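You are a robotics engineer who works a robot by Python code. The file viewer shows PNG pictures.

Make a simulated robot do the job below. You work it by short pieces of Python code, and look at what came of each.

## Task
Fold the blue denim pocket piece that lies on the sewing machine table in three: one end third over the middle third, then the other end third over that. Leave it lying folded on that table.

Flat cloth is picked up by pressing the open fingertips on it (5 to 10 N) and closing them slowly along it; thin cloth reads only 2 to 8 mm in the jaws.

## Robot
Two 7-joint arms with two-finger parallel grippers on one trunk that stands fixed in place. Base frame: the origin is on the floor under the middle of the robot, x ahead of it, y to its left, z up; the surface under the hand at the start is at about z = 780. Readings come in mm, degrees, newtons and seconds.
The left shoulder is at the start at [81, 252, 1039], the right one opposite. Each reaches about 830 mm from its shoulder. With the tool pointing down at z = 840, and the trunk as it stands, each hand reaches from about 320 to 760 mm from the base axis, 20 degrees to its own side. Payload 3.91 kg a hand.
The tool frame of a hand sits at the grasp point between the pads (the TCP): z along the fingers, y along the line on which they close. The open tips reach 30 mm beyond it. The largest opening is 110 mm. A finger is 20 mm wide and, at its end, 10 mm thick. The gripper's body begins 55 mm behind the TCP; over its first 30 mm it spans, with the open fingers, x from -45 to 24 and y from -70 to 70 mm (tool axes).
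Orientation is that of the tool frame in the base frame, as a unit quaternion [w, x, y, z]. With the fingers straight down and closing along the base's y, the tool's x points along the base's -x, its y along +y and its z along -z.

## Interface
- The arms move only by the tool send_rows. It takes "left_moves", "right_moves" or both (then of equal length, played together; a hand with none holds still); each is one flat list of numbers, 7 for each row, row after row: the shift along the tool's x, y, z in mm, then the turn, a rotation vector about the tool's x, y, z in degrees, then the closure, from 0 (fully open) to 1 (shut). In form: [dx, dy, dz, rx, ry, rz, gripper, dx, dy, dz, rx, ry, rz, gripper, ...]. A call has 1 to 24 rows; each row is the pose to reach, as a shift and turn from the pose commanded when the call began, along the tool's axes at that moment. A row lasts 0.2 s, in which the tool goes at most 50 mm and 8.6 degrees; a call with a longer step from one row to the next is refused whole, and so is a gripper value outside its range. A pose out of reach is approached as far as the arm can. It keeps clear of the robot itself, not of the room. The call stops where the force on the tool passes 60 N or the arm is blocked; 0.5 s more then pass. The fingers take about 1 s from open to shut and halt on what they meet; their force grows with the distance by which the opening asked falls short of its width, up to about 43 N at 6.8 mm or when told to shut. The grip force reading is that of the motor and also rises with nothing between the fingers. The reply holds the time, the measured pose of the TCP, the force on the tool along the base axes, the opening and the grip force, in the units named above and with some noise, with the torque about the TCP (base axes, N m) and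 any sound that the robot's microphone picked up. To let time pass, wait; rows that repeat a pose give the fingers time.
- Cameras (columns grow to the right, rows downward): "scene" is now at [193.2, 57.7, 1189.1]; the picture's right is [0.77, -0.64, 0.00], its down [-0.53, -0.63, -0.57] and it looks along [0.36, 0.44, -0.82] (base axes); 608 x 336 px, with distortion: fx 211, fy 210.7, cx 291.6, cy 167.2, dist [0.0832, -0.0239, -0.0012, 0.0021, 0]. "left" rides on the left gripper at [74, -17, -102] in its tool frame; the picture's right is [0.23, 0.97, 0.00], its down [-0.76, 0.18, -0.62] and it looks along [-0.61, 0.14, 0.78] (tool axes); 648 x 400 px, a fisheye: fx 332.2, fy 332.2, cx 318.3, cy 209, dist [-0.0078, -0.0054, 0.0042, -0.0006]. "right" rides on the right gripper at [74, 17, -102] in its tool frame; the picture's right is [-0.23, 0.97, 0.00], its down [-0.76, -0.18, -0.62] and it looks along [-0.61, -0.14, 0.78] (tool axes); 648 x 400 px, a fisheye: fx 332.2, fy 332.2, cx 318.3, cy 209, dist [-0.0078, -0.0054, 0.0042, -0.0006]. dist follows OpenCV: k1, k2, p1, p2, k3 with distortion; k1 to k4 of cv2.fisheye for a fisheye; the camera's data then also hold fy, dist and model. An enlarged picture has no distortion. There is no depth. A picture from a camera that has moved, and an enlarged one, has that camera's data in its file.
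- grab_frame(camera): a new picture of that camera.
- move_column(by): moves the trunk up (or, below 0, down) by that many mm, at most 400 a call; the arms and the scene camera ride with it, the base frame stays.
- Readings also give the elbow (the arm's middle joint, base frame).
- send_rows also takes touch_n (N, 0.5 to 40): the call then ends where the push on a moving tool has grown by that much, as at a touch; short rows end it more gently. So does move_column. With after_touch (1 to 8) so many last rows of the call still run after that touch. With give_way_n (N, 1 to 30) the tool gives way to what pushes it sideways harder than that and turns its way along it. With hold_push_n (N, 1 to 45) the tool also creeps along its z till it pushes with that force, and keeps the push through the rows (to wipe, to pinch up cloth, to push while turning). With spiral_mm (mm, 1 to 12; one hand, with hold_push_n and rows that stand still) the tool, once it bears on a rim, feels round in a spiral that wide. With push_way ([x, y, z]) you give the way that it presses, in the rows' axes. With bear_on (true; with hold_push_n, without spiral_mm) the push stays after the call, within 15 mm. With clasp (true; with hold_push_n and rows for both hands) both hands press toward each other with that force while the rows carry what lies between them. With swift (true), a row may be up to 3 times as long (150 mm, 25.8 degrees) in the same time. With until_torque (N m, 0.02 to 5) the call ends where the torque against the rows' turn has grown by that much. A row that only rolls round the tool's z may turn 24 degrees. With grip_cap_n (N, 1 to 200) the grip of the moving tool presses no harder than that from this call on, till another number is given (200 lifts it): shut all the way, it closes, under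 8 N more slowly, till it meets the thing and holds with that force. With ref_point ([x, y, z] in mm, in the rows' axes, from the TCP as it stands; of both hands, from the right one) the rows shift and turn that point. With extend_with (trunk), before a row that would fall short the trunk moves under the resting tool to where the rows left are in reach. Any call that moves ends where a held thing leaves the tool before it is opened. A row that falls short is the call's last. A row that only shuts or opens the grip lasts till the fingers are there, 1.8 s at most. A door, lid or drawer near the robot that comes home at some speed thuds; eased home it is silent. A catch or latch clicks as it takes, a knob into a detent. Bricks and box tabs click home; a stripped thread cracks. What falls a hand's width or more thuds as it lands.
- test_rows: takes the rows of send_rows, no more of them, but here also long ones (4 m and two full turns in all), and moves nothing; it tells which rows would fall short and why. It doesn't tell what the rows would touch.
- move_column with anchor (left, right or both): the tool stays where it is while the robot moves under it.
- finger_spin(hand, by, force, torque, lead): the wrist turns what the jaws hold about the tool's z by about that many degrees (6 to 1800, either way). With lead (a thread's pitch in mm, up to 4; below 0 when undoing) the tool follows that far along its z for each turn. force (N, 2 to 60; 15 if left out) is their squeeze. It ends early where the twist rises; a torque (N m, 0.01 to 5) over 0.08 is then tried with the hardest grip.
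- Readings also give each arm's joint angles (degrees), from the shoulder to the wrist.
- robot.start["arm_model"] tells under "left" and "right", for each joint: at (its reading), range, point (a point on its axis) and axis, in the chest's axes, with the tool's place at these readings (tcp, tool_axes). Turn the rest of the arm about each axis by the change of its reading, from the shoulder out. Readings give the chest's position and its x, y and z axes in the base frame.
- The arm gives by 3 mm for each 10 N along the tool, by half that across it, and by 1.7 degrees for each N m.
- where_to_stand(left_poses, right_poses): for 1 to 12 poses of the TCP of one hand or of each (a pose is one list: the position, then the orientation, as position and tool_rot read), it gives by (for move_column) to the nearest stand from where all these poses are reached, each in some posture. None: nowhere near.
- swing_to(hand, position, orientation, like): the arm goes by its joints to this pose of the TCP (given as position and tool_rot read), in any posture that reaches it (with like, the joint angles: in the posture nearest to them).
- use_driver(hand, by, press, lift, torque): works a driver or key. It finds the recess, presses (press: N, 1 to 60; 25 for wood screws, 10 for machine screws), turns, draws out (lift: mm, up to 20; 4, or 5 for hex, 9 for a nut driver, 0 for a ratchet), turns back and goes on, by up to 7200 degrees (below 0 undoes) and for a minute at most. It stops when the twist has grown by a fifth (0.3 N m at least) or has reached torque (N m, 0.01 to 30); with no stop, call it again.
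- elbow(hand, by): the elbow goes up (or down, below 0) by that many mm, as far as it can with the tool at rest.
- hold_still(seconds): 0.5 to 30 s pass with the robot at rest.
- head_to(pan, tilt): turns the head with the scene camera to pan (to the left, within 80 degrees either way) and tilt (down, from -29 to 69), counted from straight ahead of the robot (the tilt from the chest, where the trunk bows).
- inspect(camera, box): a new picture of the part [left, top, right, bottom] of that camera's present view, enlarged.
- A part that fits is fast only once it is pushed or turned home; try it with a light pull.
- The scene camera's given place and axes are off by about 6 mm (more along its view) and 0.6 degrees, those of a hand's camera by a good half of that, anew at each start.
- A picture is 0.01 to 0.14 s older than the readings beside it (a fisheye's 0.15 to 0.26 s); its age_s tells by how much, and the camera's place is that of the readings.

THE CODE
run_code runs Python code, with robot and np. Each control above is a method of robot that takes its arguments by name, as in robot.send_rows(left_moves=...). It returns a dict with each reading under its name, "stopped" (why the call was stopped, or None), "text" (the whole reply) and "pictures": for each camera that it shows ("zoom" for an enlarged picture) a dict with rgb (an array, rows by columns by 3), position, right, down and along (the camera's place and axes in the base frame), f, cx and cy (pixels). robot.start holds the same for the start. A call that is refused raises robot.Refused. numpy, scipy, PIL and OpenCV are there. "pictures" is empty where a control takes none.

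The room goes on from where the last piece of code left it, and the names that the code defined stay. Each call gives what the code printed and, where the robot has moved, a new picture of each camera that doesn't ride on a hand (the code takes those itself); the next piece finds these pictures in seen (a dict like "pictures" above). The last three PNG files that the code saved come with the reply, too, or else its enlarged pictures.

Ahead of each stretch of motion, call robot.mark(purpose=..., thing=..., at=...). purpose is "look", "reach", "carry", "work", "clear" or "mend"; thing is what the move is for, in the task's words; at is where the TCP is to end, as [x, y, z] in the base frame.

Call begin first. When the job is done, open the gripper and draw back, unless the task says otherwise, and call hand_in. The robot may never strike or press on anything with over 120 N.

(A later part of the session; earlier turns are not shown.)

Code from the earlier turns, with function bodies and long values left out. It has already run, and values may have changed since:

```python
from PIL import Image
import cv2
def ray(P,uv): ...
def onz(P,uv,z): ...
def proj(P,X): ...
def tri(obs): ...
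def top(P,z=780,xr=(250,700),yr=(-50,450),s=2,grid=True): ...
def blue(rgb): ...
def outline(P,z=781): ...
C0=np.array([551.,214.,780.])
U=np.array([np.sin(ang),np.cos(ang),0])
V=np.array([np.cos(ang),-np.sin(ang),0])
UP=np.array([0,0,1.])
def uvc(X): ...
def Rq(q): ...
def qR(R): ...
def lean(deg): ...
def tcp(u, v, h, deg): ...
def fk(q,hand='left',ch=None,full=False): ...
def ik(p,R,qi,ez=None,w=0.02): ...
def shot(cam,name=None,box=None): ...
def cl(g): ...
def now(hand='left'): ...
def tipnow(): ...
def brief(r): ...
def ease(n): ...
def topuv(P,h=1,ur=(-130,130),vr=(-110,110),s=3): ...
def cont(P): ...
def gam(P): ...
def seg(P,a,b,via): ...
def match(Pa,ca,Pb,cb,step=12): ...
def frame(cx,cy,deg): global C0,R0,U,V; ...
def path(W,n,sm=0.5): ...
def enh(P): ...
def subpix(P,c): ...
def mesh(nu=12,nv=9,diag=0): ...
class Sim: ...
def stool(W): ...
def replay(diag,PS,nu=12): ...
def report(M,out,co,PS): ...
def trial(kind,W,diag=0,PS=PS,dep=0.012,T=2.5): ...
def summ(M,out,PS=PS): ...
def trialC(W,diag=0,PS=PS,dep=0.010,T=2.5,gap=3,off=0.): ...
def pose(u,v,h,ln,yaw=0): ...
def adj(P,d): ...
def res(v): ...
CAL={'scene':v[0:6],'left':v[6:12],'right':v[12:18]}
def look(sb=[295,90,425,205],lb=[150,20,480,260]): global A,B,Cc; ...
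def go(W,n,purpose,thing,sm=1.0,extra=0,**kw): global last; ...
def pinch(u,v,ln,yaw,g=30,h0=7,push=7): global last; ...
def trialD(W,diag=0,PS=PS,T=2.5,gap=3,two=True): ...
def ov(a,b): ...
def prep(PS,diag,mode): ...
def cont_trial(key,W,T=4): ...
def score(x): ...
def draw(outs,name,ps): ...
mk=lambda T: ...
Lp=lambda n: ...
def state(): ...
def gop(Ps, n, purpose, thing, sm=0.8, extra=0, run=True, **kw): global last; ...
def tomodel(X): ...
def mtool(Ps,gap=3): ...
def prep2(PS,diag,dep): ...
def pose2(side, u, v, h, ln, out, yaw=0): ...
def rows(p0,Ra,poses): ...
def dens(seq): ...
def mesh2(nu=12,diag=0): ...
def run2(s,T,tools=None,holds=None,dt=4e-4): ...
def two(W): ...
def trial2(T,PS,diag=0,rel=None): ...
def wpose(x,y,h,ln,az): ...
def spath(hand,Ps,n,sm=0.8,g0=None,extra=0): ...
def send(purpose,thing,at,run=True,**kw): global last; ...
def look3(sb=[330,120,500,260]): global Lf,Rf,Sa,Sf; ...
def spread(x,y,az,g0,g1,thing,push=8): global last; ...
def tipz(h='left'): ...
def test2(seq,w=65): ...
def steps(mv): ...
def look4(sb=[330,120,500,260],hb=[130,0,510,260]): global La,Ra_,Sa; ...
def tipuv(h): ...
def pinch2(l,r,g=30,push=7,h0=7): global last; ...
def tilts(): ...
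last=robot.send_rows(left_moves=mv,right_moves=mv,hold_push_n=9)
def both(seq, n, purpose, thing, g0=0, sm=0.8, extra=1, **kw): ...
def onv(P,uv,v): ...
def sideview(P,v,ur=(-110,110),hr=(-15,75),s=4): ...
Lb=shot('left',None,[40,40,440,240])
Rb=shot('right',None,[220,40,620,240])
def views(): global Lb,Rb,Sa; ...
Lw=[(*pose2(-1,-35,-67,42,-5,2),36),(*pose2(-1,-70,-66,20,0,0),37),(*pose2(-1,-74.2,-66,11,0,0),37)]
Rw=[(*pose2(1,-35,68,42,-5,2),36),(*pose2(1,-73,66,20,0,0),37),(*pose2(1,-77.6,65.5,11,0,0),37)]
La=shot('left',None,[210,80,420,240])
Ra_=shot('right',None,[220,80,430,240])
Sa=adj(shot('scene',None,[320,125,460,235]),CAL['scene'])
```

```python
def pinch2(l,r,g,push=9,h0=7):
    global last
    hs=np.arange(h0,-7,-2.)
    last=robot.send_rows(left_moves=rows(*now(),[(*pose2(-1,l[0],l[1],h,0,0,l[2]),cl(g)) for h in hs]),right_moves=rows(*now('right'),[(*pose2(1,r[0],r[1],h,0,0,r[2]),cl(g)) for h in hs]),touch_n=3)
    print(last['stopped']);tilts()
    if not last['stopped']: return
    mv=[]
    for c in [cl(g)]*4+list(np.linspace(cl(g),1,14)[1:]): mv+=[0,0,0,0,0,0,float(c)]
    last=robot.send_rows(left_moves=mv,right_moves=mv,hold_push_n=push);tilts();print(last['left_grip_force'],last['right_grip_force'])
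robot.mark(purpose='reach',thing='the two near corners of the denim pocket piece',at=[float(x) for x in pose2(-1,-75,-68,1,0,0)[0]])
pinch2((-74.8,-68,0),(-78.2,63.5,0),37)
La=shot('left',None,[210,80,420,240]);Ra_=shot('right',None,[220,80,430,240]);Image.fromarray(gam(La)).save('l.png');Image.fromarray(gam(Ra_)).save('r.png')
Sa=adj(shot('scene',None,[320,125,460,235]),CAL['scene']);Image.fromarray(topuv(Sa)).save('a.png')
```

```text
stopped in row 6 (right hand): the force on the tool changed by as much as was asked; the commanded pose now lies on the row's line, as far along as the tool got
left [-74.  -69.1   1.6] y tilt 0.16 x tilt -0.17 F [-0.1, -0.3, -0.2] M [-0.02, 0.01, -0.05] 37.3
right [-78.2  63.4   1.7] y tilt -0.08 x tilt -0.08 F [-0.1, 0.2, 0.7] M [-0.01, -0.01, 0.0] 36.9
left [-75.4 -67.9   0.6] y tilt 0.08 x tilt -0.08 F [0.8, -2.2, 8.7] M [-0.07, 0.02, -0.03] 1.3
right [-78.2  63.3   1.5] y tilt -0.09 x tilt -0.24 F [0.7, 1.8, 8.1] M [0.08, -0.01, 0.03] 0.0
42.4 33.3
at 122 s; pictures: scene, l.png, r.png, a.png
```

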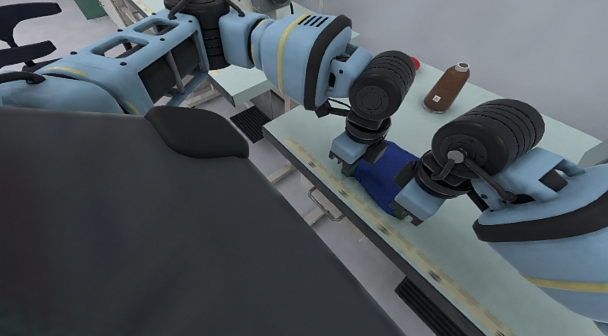

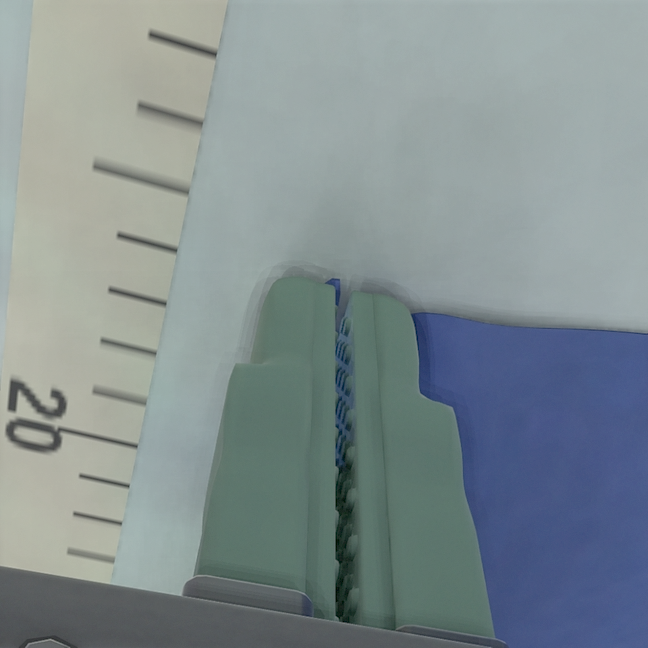

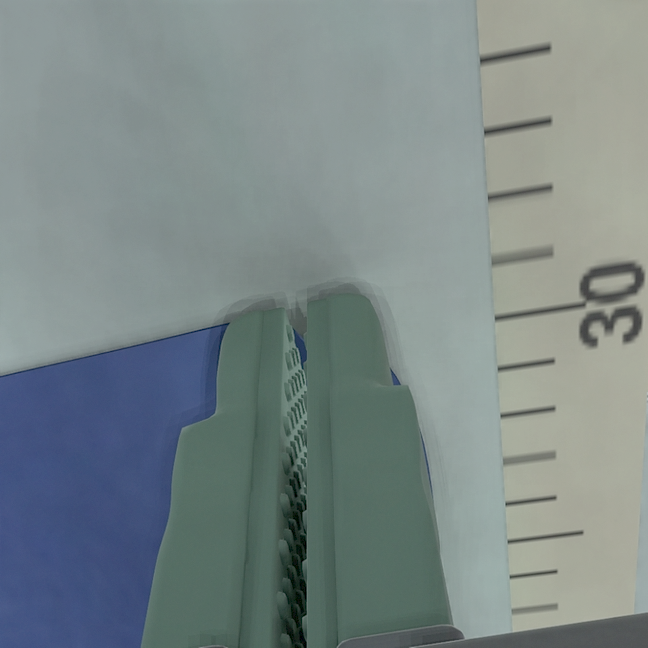

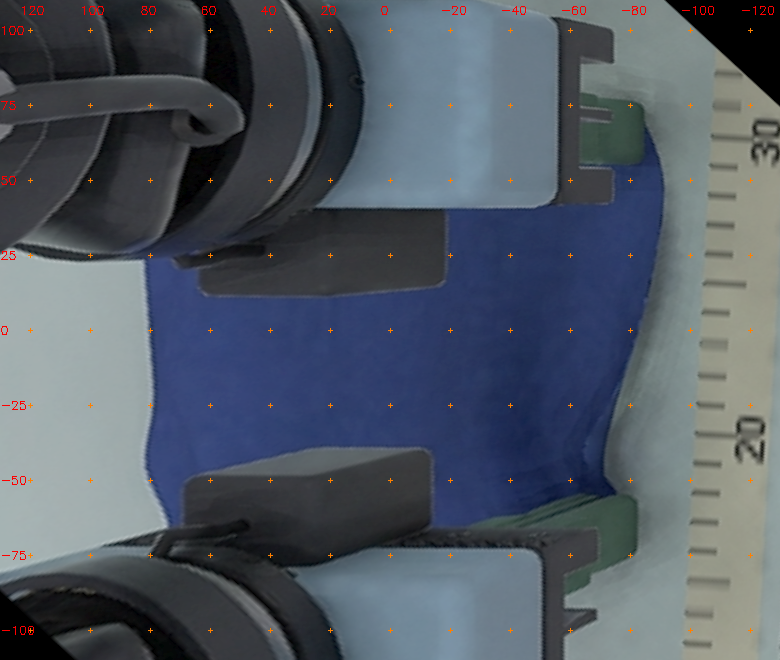

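```python
Rw=[(*pose2(1,-78,63,9,0,0),8),(*pose2(1,-75,62,14,0,0),40)]
send('mend','grip the near right corner of the denim pocket piece anew',Rw[-1][0],right_moves=spath('right',Rw,5,.7,g0=0,extra=2))
Ra_=shot('right',None,[200,70,440,250]);Image.fromarray(gam(Ra_)).save('r.png')
Sa=adj(shot('scene',None,[335,160,425,230]),CAL['scene']);Image.fromarray(gam(Sa)).save('a.png');Image.fromarray(topuv(Sa)).save('t.png');tilts()
```

```text
None 123.4
left tip [459.2 182.  780.6] F [-0.6, -1.5, 7.7] gap 1.3 43.3 [116.7, 44.7, -89.0, 116.5, 84.0, -88.7, -15.3]
right tip [467.4  51.1 789.4] F [-0.2, 0.1, 0.1] gap 39.5 0.1 [104.5, 2.9, -73.4, 90.6, -109.7, 105.3, 169.3]
left [-75.3 -68.    0.6] y tilt 0.0 x tilt 0.0 F [-0.6, -1.5, 7.7] M [-0.06, 0.02, -0.03] 1.3
right [-74.   63.1   9.4] y tilt -0.15 x tilt 0.33 F [-0.2, 0.1, 0.1] M [0.03, -0.02, 0.03] 39.5
at 123 s; pictures: scene, r.png, a.png, t.png
```

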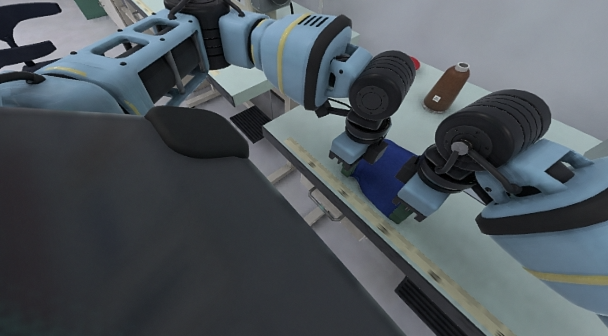

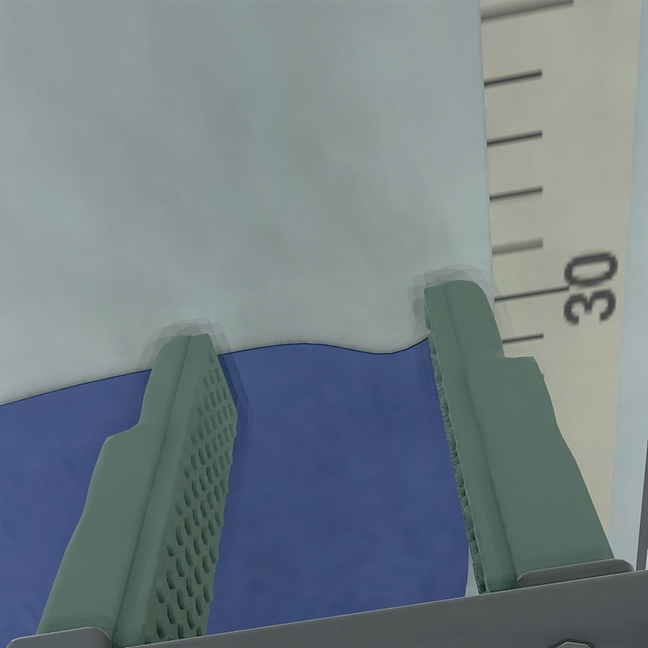

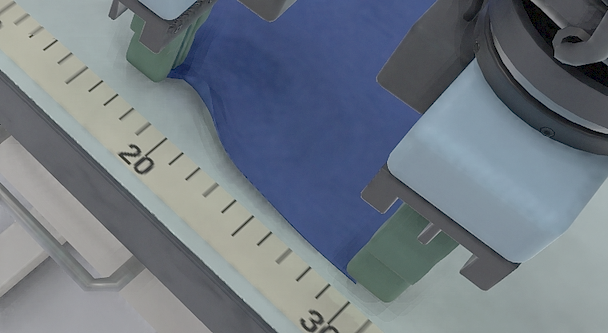

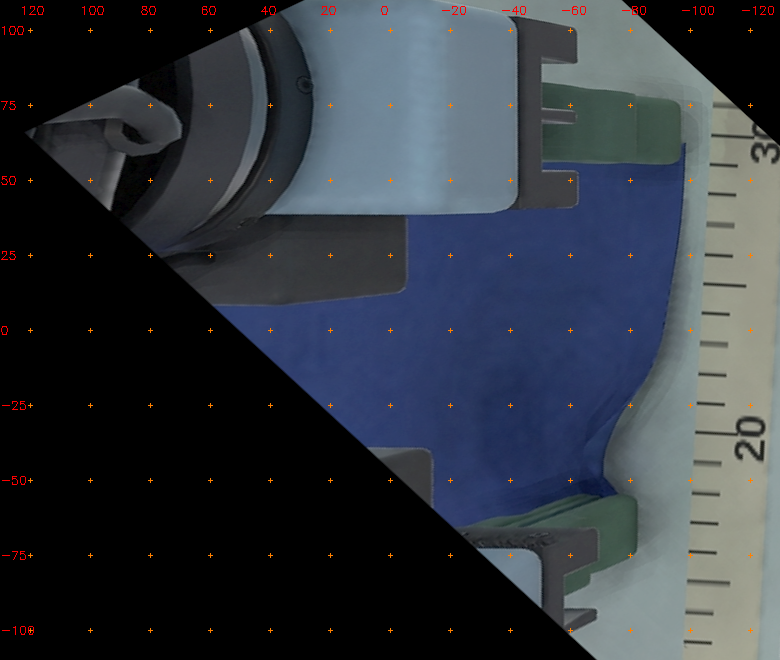

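```python
print('cloth',uvc(onz(Ra_,[(428,337),(385,353),(300,344),(220,354),(100,381),(0,404),(468,560),(465,596)],781.5))[:,:2].round(1).tolist(),'tips',uvc(onz(Ra_,[(425,288),(208,334)],789.4))[:,:2].round(1).tolist())
print(uvc(onz(Sa,[(355,283),(320,256),(280,220)],781.5)).round(1))
Image.fromarray(gam(shot('right',None,[300,130,400,230]))).save('r.png')
```

```text
cloth [[-95.9, 54.4], [-86.9, 52.7], [-70.7, 58.6], [-54.4, 60.0], [-28.3, 59.5], [-5.4, 58.9], [-96.4, -9.9], [-94.2, -22.8]] tips [[-96.7, 69.0], [-55.7, 68.9]]
[[-98.5  62.3   1.5]
 [-99.1  45.7   1.5]
 [-97.8  24.7   1.5]]
at 123 s; pictures: r.png
```

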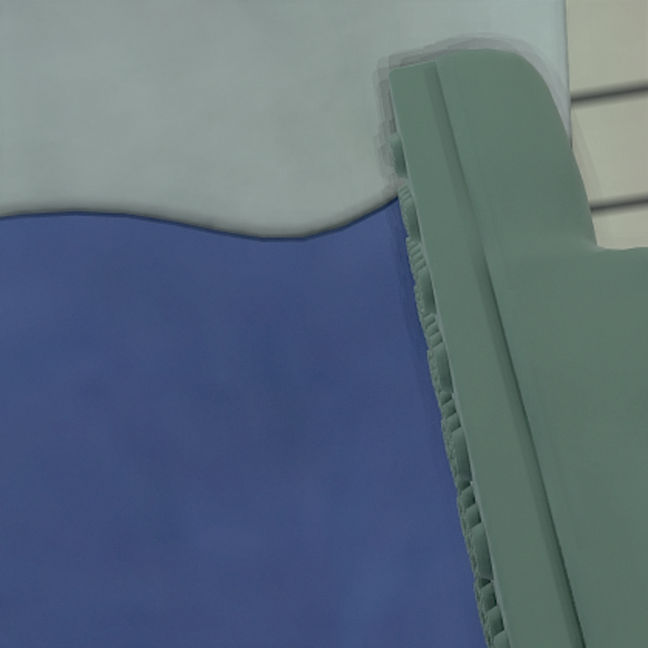

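```python
robot.mark(purpose='mend',thing='grip the near right corner of the denim pocket piece anew',at=[float(x) for x in pose2(1,-76.5,49,1,0,0)[0]])
g=cl(36);ps=[(*pose2(1,u,v,h,0,0,-2),g) for u,v,h in[(-74.5,60,9),(-75.3,55,8.5),(-76,51,7.5),(-76.5,49.3,6)]+[(-76.5,49,h) for h in(4,2,0,-2,-4,-6)]]
last=robot.send_rows(right_moves=rows(*now('right'),ps),touch_n=3);print(last['stopped']);tilts()
r0=shot('right',None,[200,70,440,250]);Image.fromarray(gam(r0)).save('l.png')
mv=[]
for c in [g]*3+list(np.linspace(g,1,14)[1:]): mv+=[0,0,0,0,0,0,float(c)]
last=robot.send_rows(right_moves=mv,hold_push_n=9);tilts();print(last['left_grip_force'],last['right_grip_force'])
Ra_=shot('right',None,[200,70,440,250]);Image.fromarray(gam(Ra_)).save('r.png')
Sa=adj(shot('scene',None,[320,125,460,235]),CAL['scene']);Image.fromarray(topuv(Sa)).save('a.png')
```

```text
stopped in row 8 (right hand): the force on the tool changed by as much as was asked; the commanded pose now lies on the row's line, as far along as the tool got
left [-75.6 -68.    0.9] y tilt 0.0 x tilt 0.0 F [-0.1, 0.3, 0.8] M [0.04, 0.01, -0.01] 1.3
right [-76.   48.2   1.2] y tilt 0.24 x tilt 0.08 F [0.0, -0.8, 0.6] M [-0.02, 0.02, -0.03] 35.3
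left [-75.7 -67.8   0.9] y tilt 0.08 x tilt -0.08 F [-0.7, -0.7, 0.1] M [-0.01, 0.0, -0.01] 1.3
right [-76.9  47.2   1.5] y tilt 0.0 x tilt 0.0 F [1.4, 0.6, 10.5] M [0.08, -0.08, 0.03] 1.6
42.9 43.0
at 131 s; pictures: scene, l.png, r.png, a.png
```

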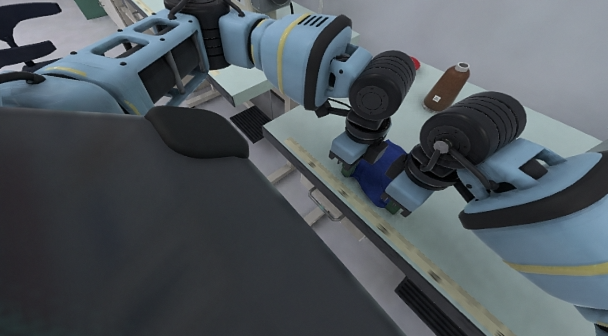

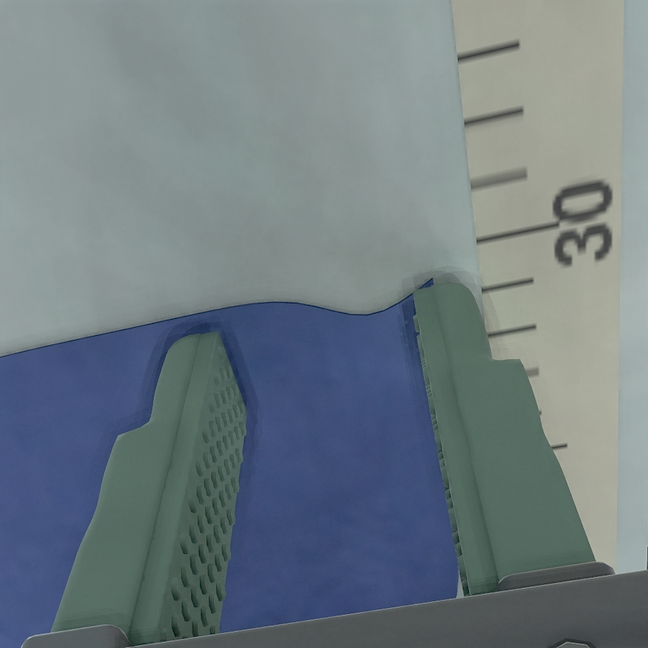

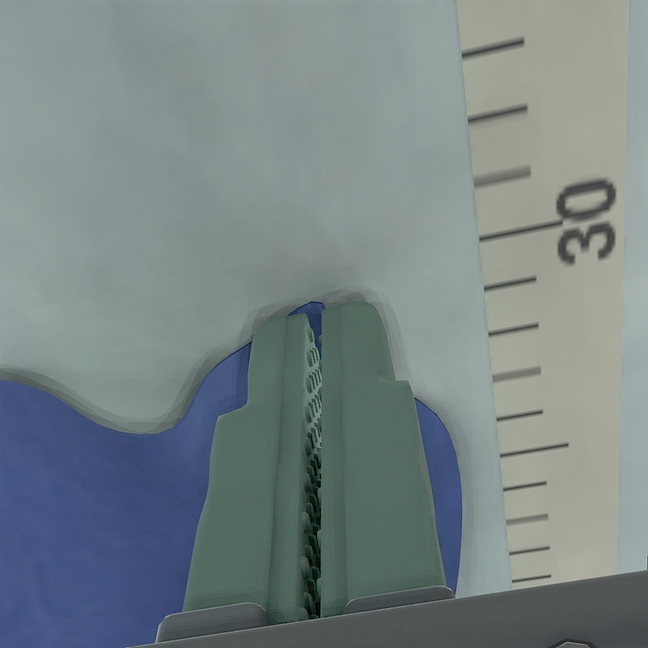

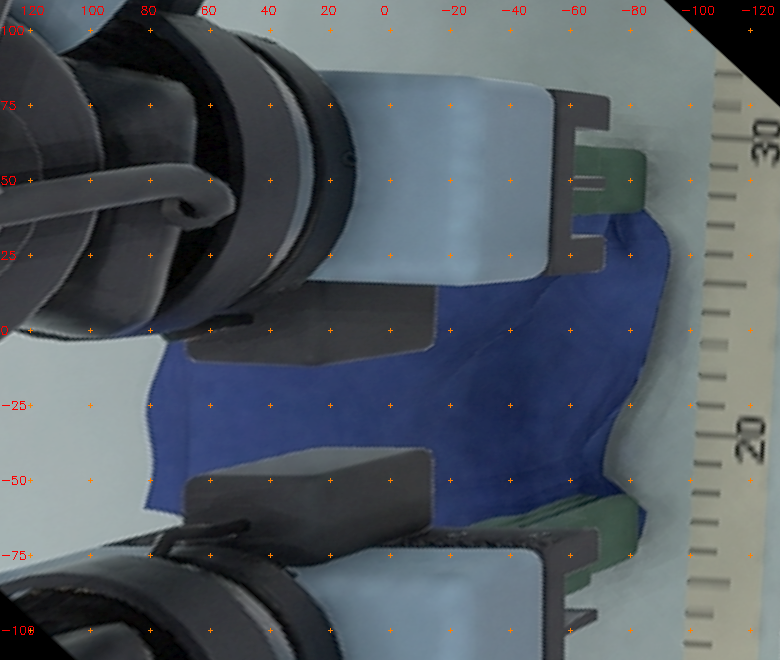

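```python
TH1='fold the near end third of the denim pocket piece over the middle third'
both([(-75,18,5,2,-67,54,0),(-66,36,15,5,-66,61,0),(-52,44,25,8,-65,63,0)],12,'work',TH1)
def views(sb=[335,125,460,230]):
    global Lb,Rb,Sa
    Lb=shot('left',None,[130,30,510,270]);Rb=shot('right',None,[130,30,510,270])
    Image.fromarray(np.hstack([gam(Lb),gam(Rb)])).save('l.png')
    Image.fromarray(np.vstack([sideview(Lb,tipuv('left')[1]-5),sideview(Rb,tipuv('right')[1]+8)])).save('t.png')
    Sa=adj(shot('scene',None,sb),CAL['scene']);Image.fromarray(np.vstack([cv2.resize(gam(Sa),(780,427)),topuv(Sa)])).save('a.png')
views()
```

```text
(np.float64(7.1), np.float64(3.4)) (np.float64(7.6), np.float64(3.4))
None 134.1
left tip [483.8 177.8 822.8] F [0.0, -5.3, -0.7] gap 1.3 42.6 [116.6, 38.4, -83.3, 90.0, 110.1, -99.4, -31.4]
right tip [488.5  52.5 820.8] F [0.2, 4.4, 0.7] gap 1.6 42.8 [113.9, 1.1, -78.3, 64.0, -77.4, 100.8, 154.0]
[-51.  -62.5  42.8] [-52.9  62.8  40.8]
at 134 s; pictures: scene, l.png, t.png, a.png
```

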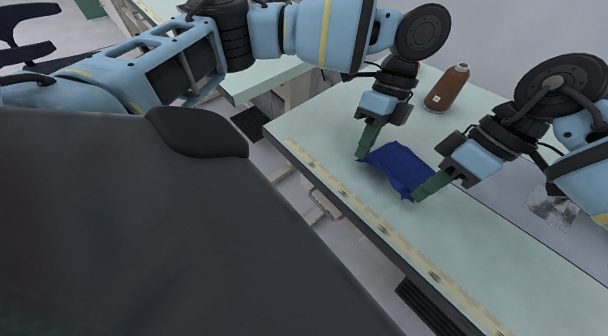

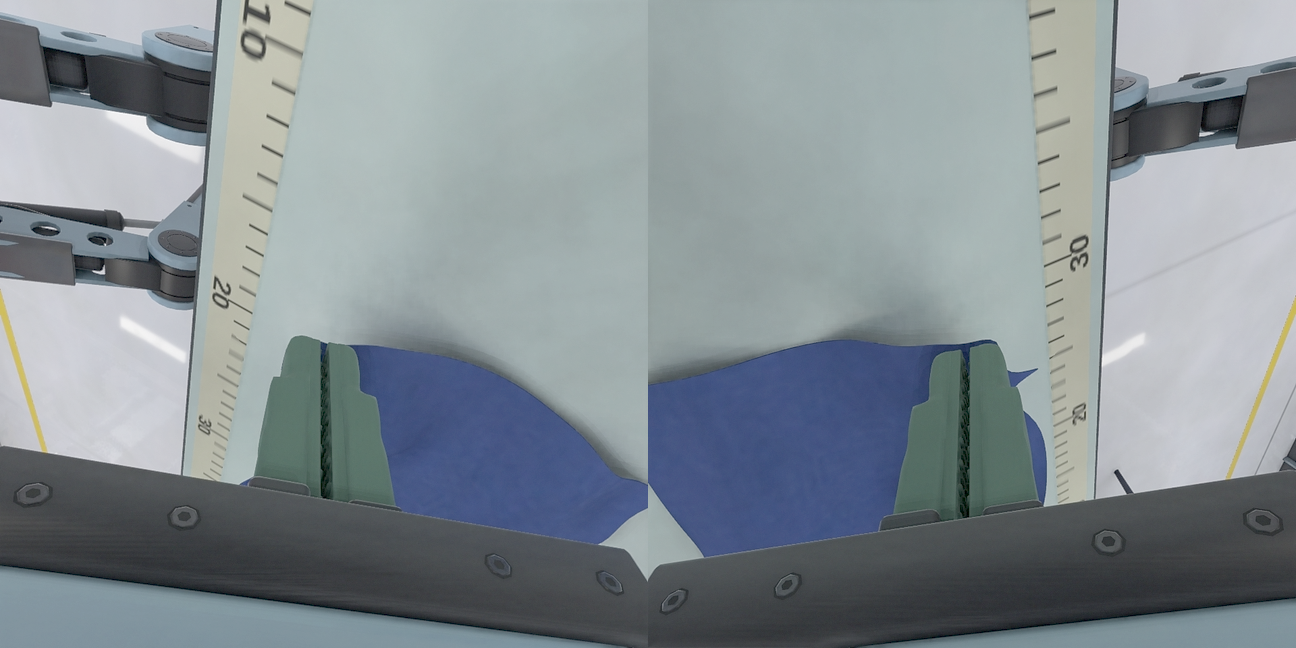

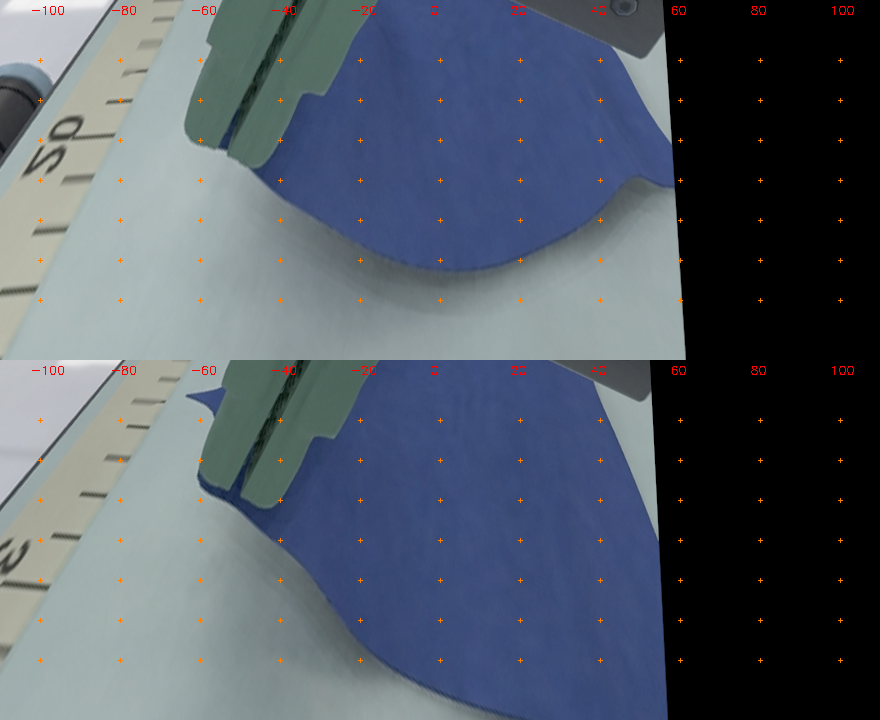

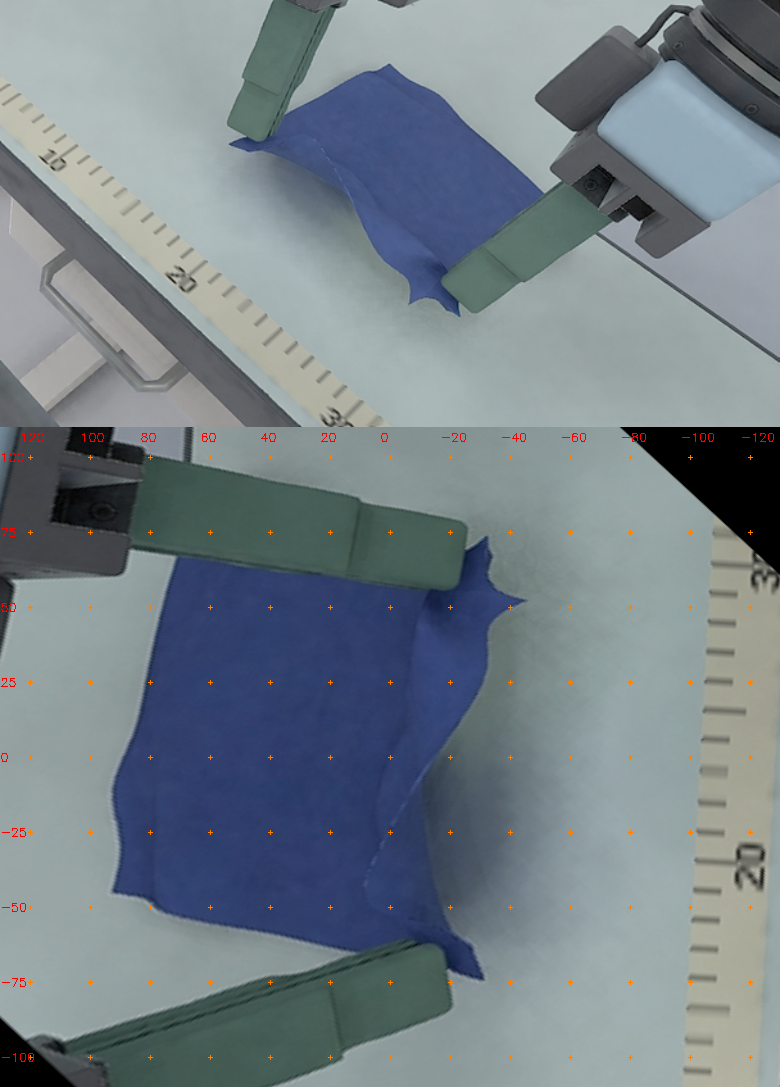

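```python
Image.fromarray(gam(shot('scene',None,[385,175,435,215]))).save('a.png');Image.fromarray(gam(shot('scene',None,[350,135,430,195]))).save('b.png');Image.fromarray(gam(shot('right',None,[270,100,400,230]))).save('r.png')
print(last['left_mean force'] if 'left_mean force' in last else None,last.get('right_mean force'),last['left_moment'],last['right_moment'])
```

```text
None None [-0.13, -0.06, 0.02] [0.09, 0.01, -0.02]
at 134 s; pictures: a.png, b.png, r.png
```

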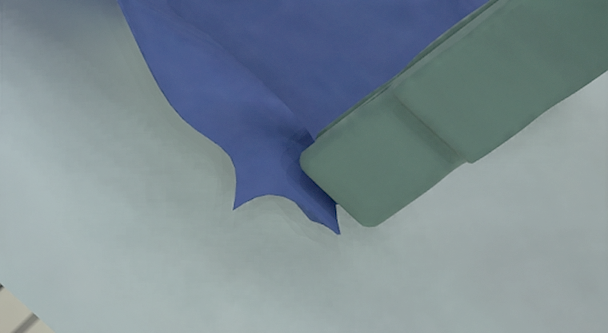

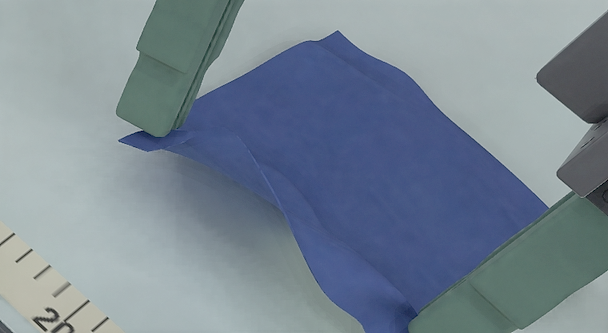

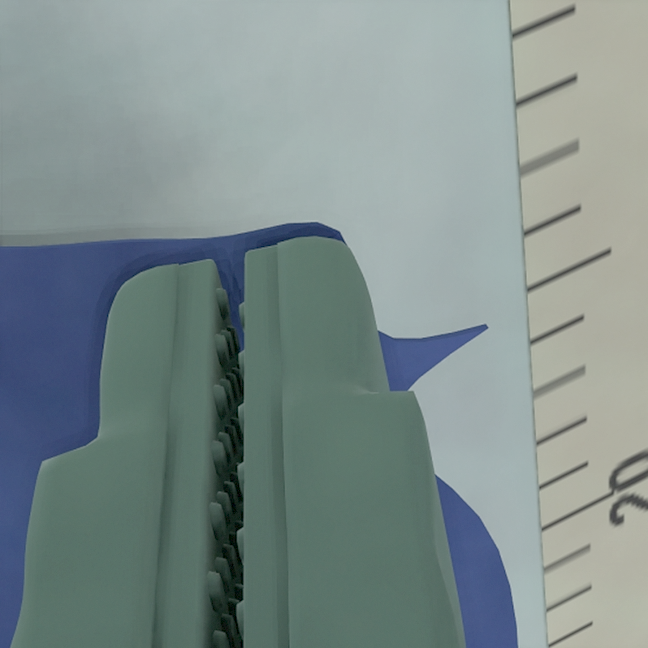

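```python
frame(530.9,104.4,96.5);print(tipuv('left'),tipuv('right'))
def both2(Ls,Rs,n,purpose,thing,g0=(0,0),sm=.8,extra=1,**kw):
    # rows: u,v,h,lean,out,gap[,yaw]
    mk=lambda s,side:[(*pose2(side,w[0],w[1],w[2],w[3],w[4],w[6] if len(w)>6 else 0),w[5]) for w in s];a={}
    if Ls:Lw=mk(Ls,-1);a['left_moves']=spath('left',Lw,n,sm,g0=g0[0],extra=extra);at=Lw[-1][0]
    if Rs:Rw=mk(Rs,1);a['right_moves']=spath('right',Rw,n,sm,g0=g0[1],extra=extra);at=at if Ls else Rw[-1][0]
    ok=send(purpose,thing,at,**a,**kw);print(tipuv('left'),tipuv('right'));return ok
Ls=[(-39,-66,61,30,8,0,5),(-16,-66,66,34,8,0,2),(4,-66,54,36,8,0,0)]
Rs=[(-30,55,49,28,8,0,5),(-17,55,50,32,8,0,2),(-4,55,40,34,8,0,0)]
both2(Ls,Rs,12,'work',TH1,sm=.9);views()
```

```text
[-55.1 -67.6  42.8] [-36.3  56.4  40.8]
None 137.2
left tip [541.5 170.4 834.4] F [-0.9, -3.9, -0.7] gap 1.3 43.1 [123.9, 19.7, -97.3, 54.8, 119.6, -111.4, -55.0]
right tip [519.6  49.8 819.4] F [1.1, 4.4, 0.4] gap 1.6 43.0 [114.1, -4.4, -76.9, 43.6, -73.5, 105.0, 150.8]
[  3.  -66.8  54.4] [-5.1 55.5 39.4]
at 137 s; pictures: scene, l.png, t.png, a.png
```

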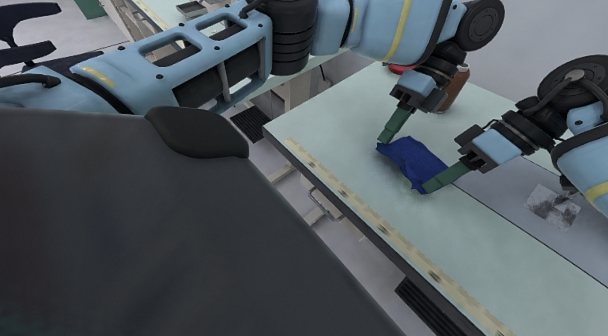

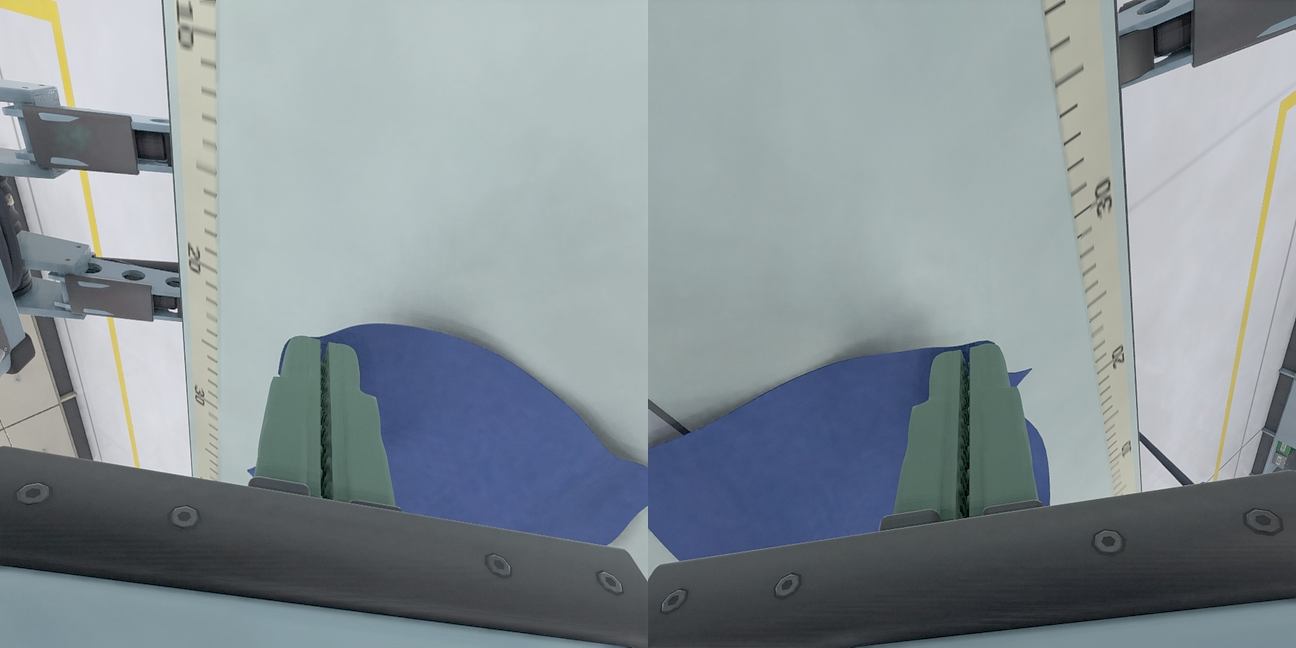

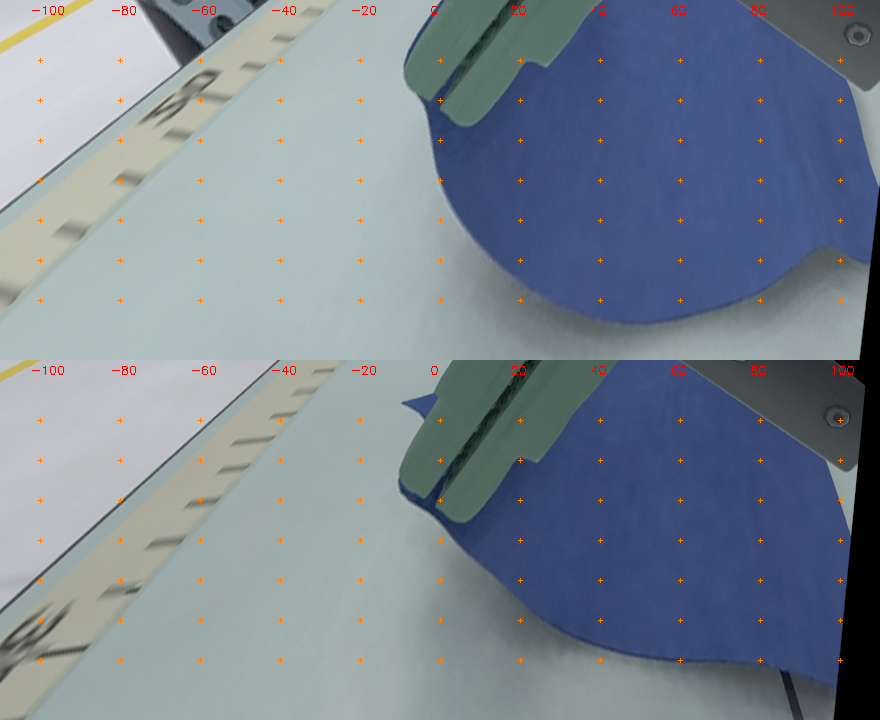

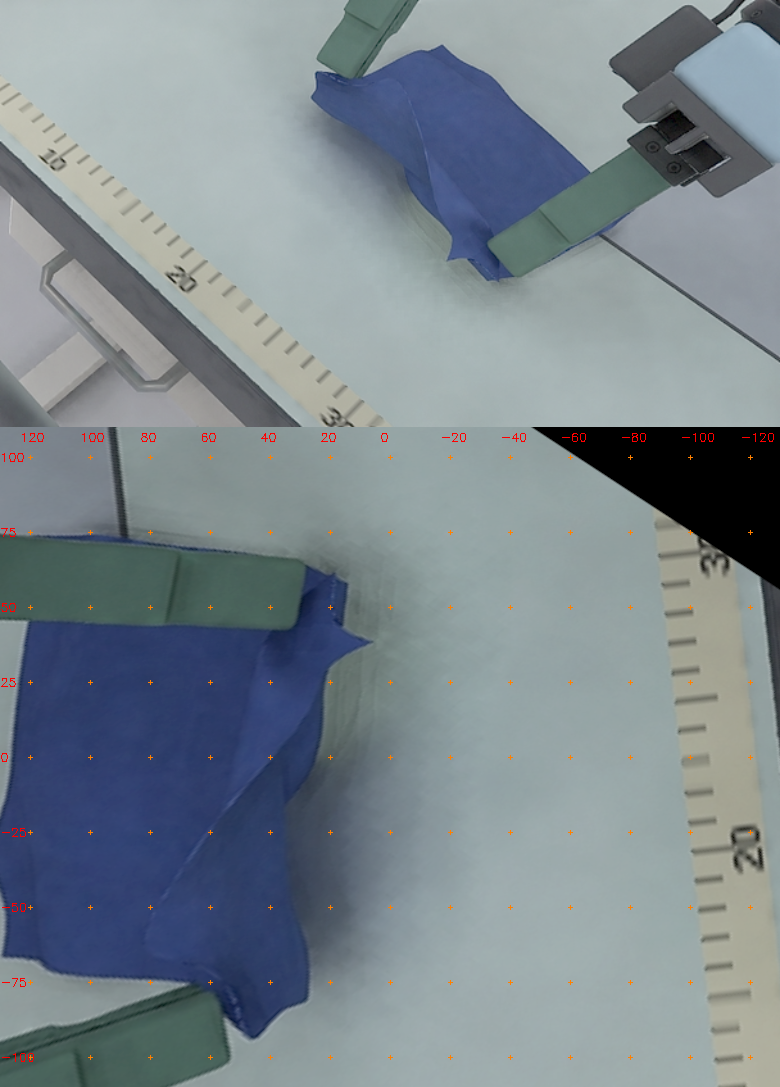

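```python
Ls=[(-22,-65,52,32,8,0,0),(-52,-64,40,25,6,0,0)]
Rs=[(-22,55,34,28,7,0,0),(-45,54,18,15,4,0,0)]
both2(Ls,Rs,9,'mend','draw the denim pocket piece back off the machine plate',sm=.9,extra=0)
Rs=[(-45,54,19,14,4,14),(-42,55,36,8,3,34),(-10,54,58,0,2,46),(50,48,30,0,0,50)]
both2(None,Rs,13,'reach','hold down the far third of the denim pocket piece',g0=(0,2),sm=.9);views()
```

```text
None 139.3
left tip [487.5 175.2 822.3] F [-0.5, -2.6, -0.8] gap 1.3 43.0 [125.3, 33.9, -96.9, 86.5, 114.5, -97.2, -42.4]
right tip [481.2  55.3 796.6] F [-0.7, 3.4, 1.0] gap 1.6 43.3 [114.0, 4.2, -82.7, 76.4, -85.0, 93.5, 169.2]
[-51.1 -65.4  42.3] [-43.9  54.4  16.6]
None 142.3
left tip [487.7 175.8 822.3] F [0.1, -0.2, 0.1] gap 1.3 42.9 [125.8, 33.9, -96.8, 86.7, 114.7, -97.6, -42.3]
right tip [576.4  48.9 810. ] F [0.1, -0.1, 0.5] gap 49.6 0.0 [132.5, -3.6, -107.5, 61.6, -73.8, 78.9, 158.8]
[-51.  -66.   42.3] [51.4 50.  30. ]
at 142 s; pictures: scene, l.png, t.png, a.png
```

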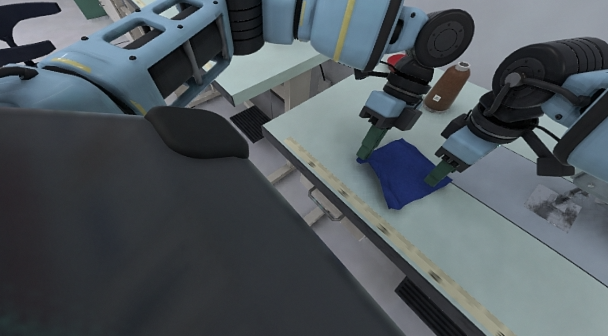

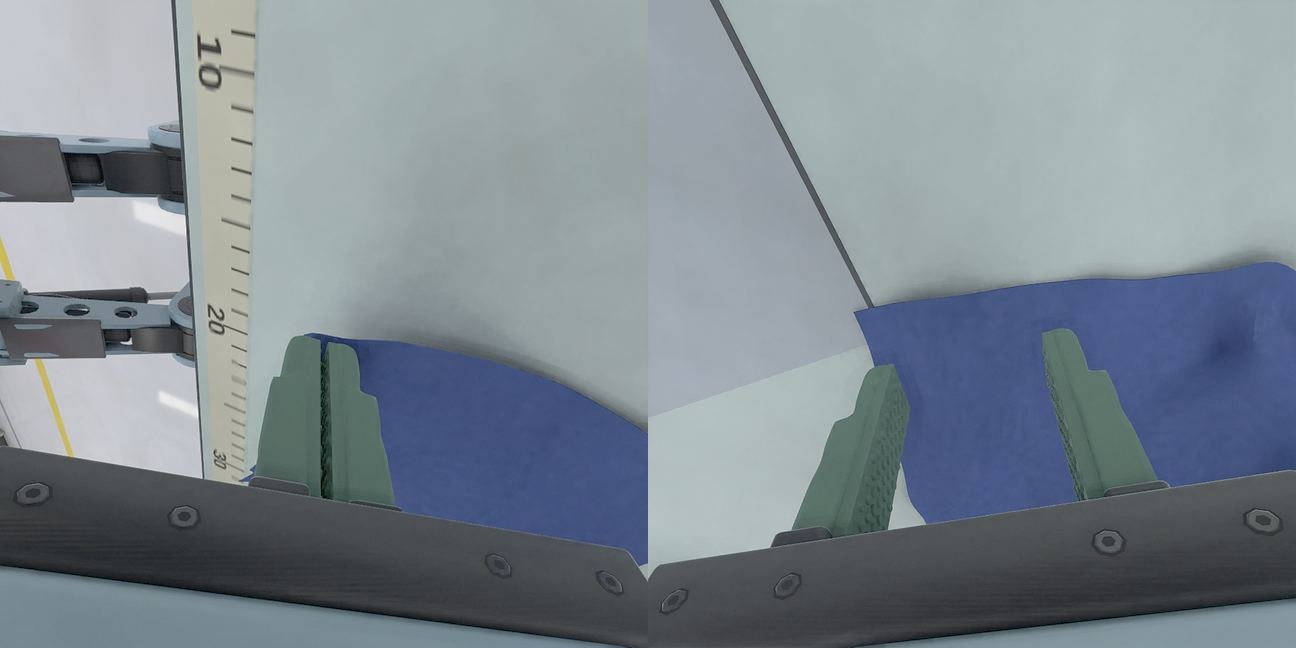

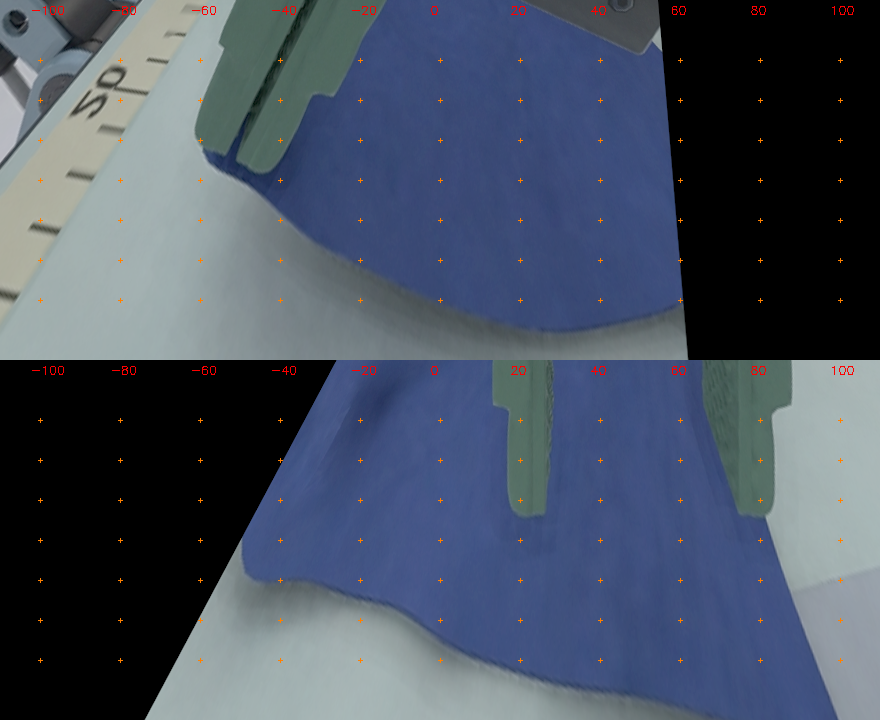

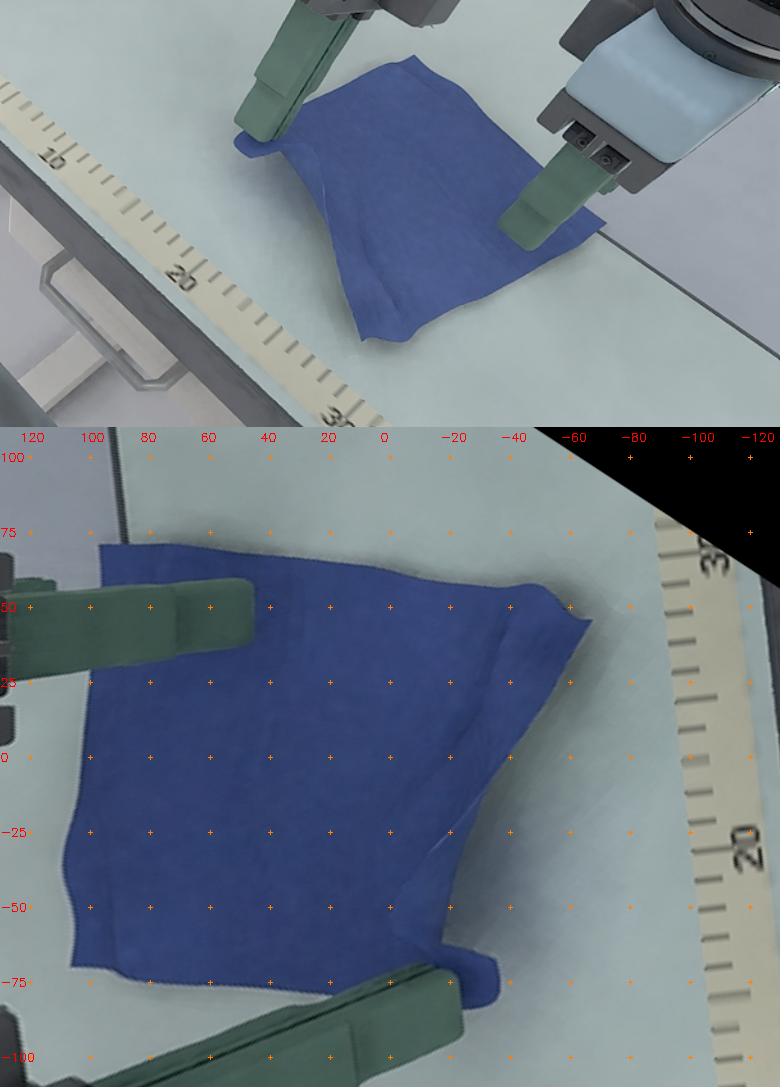

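```python
frame(542.4,108.1,101);print(tipuv('left'),tipuv('right'))
Ls=[(-45,-60,60,30,8,0,0),(-15,-63,60,33,9,0,0),(8,-65,40,35,10,0,0),(15,-66,20,35,10,0,0),(16,-66,8,35,10,0,0)]
for vr in(40,46):
    Rp=[(*pose2(1,60,vr,1,0,0,5),cl(26))]*6
    print(robot.test_rows(left_moves=rows(*now(),[(*now(),1)]+[(*pose2(-1,w[0],w[1],w[2],w[3],w[4]),1) for w in Ls]),right_moves=rows(*now('right'),Rp))['text'])
```

```text
[-66.6 -56.   42.3] [44.6 51.6 30. ]
every row is in reach
every row is in reach
at 142 s; pictures: scene
```

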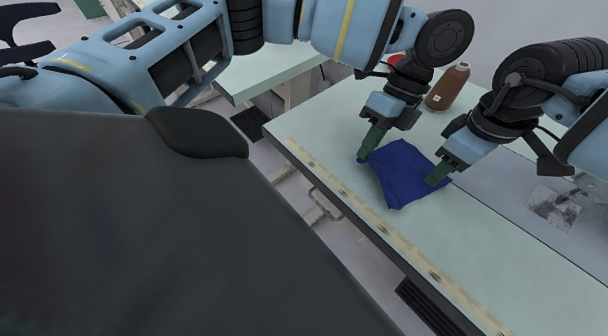

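```python
def press(hand,u,v,gap,push,ln=0,out=0,yaw=0,h0=12,bear=True,n=3,thing='',purpose='work'):
    global last
    side=-1 if hand=='left' else 1;k=hand+'_moves'
    robot.mark(purpose=purpose,thing=thing,at=[float(x) for x in pose2(side,u,v,2,ln,out,yaw)[0]])
    last=robot.send_rows(**{k:rows(*now(hand),[(*pose2(side,u,v,h,ln,out,yaw),cl(gap)) for h in np.arange(h0,-6,-3.)])},touch_n=3);st_=last['stopped']
    way=[float(x) for x in now(hand)[1].inv().apply([0,0,-1.])];kw=dict(bear_on=True) if bear else {}
    last=robot.send_rows(**{k:[0,0,0,0,0,0,cl(gap)]*n},hold_push_n=push,push_way=way,**kw)
    print(hand,'touch' if st_ else 'NO TOUCH',tipuv(hand),last[hand+'_contact_force'],last[hand+'_moment'])
THP='hold down the far third of the denim pocket piece'
both2(None,[(60,40,13,0,0,26,5)],5,'reach',THP,g0=(0,50),sm=.7,extra=0)
press('right',60,40,26,8,yaw=5,h0=9,thing=THP)
Ls=[(-45,-60,60,30,8,0,0),(-15,-63,60,33,9,0,0),(7,-65,41,35,10,0,0),(14,-66,22,35,10,0,0)]
both2(Ls,None,14,'work',TH1,sm=.9);views()
```

```text
None 143.8
left tip [487.1 177.  822. ] F [0.5, 0.5, -0.5] gap 1.3 42.9 [125.8, 33.9, -96.8, 86.7, 114.7, -97.6, -42.3]
right tip [592.9  59.4 794.5] F [0.4, -0.3, 0.1] gap 25.8 0.1 [129.4, -7.6, -107.8, 52.1, -73.8, 79.4, 153.4]
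[-67.5 -57.1  42. ] [58.9 38.1 14.5]
right touch [60.3 39.2  0.8] [-0.6, 0.1, 9.1] [-0.02, 0.1, 0.02]
None 149.4
left tip [568.2 168.6 801.8] F [0.7, -0.2, -0.3] gap 1.3 42.7 [119.9, 11.9, -96.3, 38.3, 113.3, -113.2, -68.9]
right tip [594.1  58.1 780.9] F [-0.2, -1.2, 7.9] gap 25.8 0.1 [128.3, -7.1, -108.2, 52.9, -74.7, 77.8, 153.3]
[ 13.8 -64.4  21.8] [60.3 39.2  0.9]
at 149 s; pictures: scene, l.png, t.png, a.png
```

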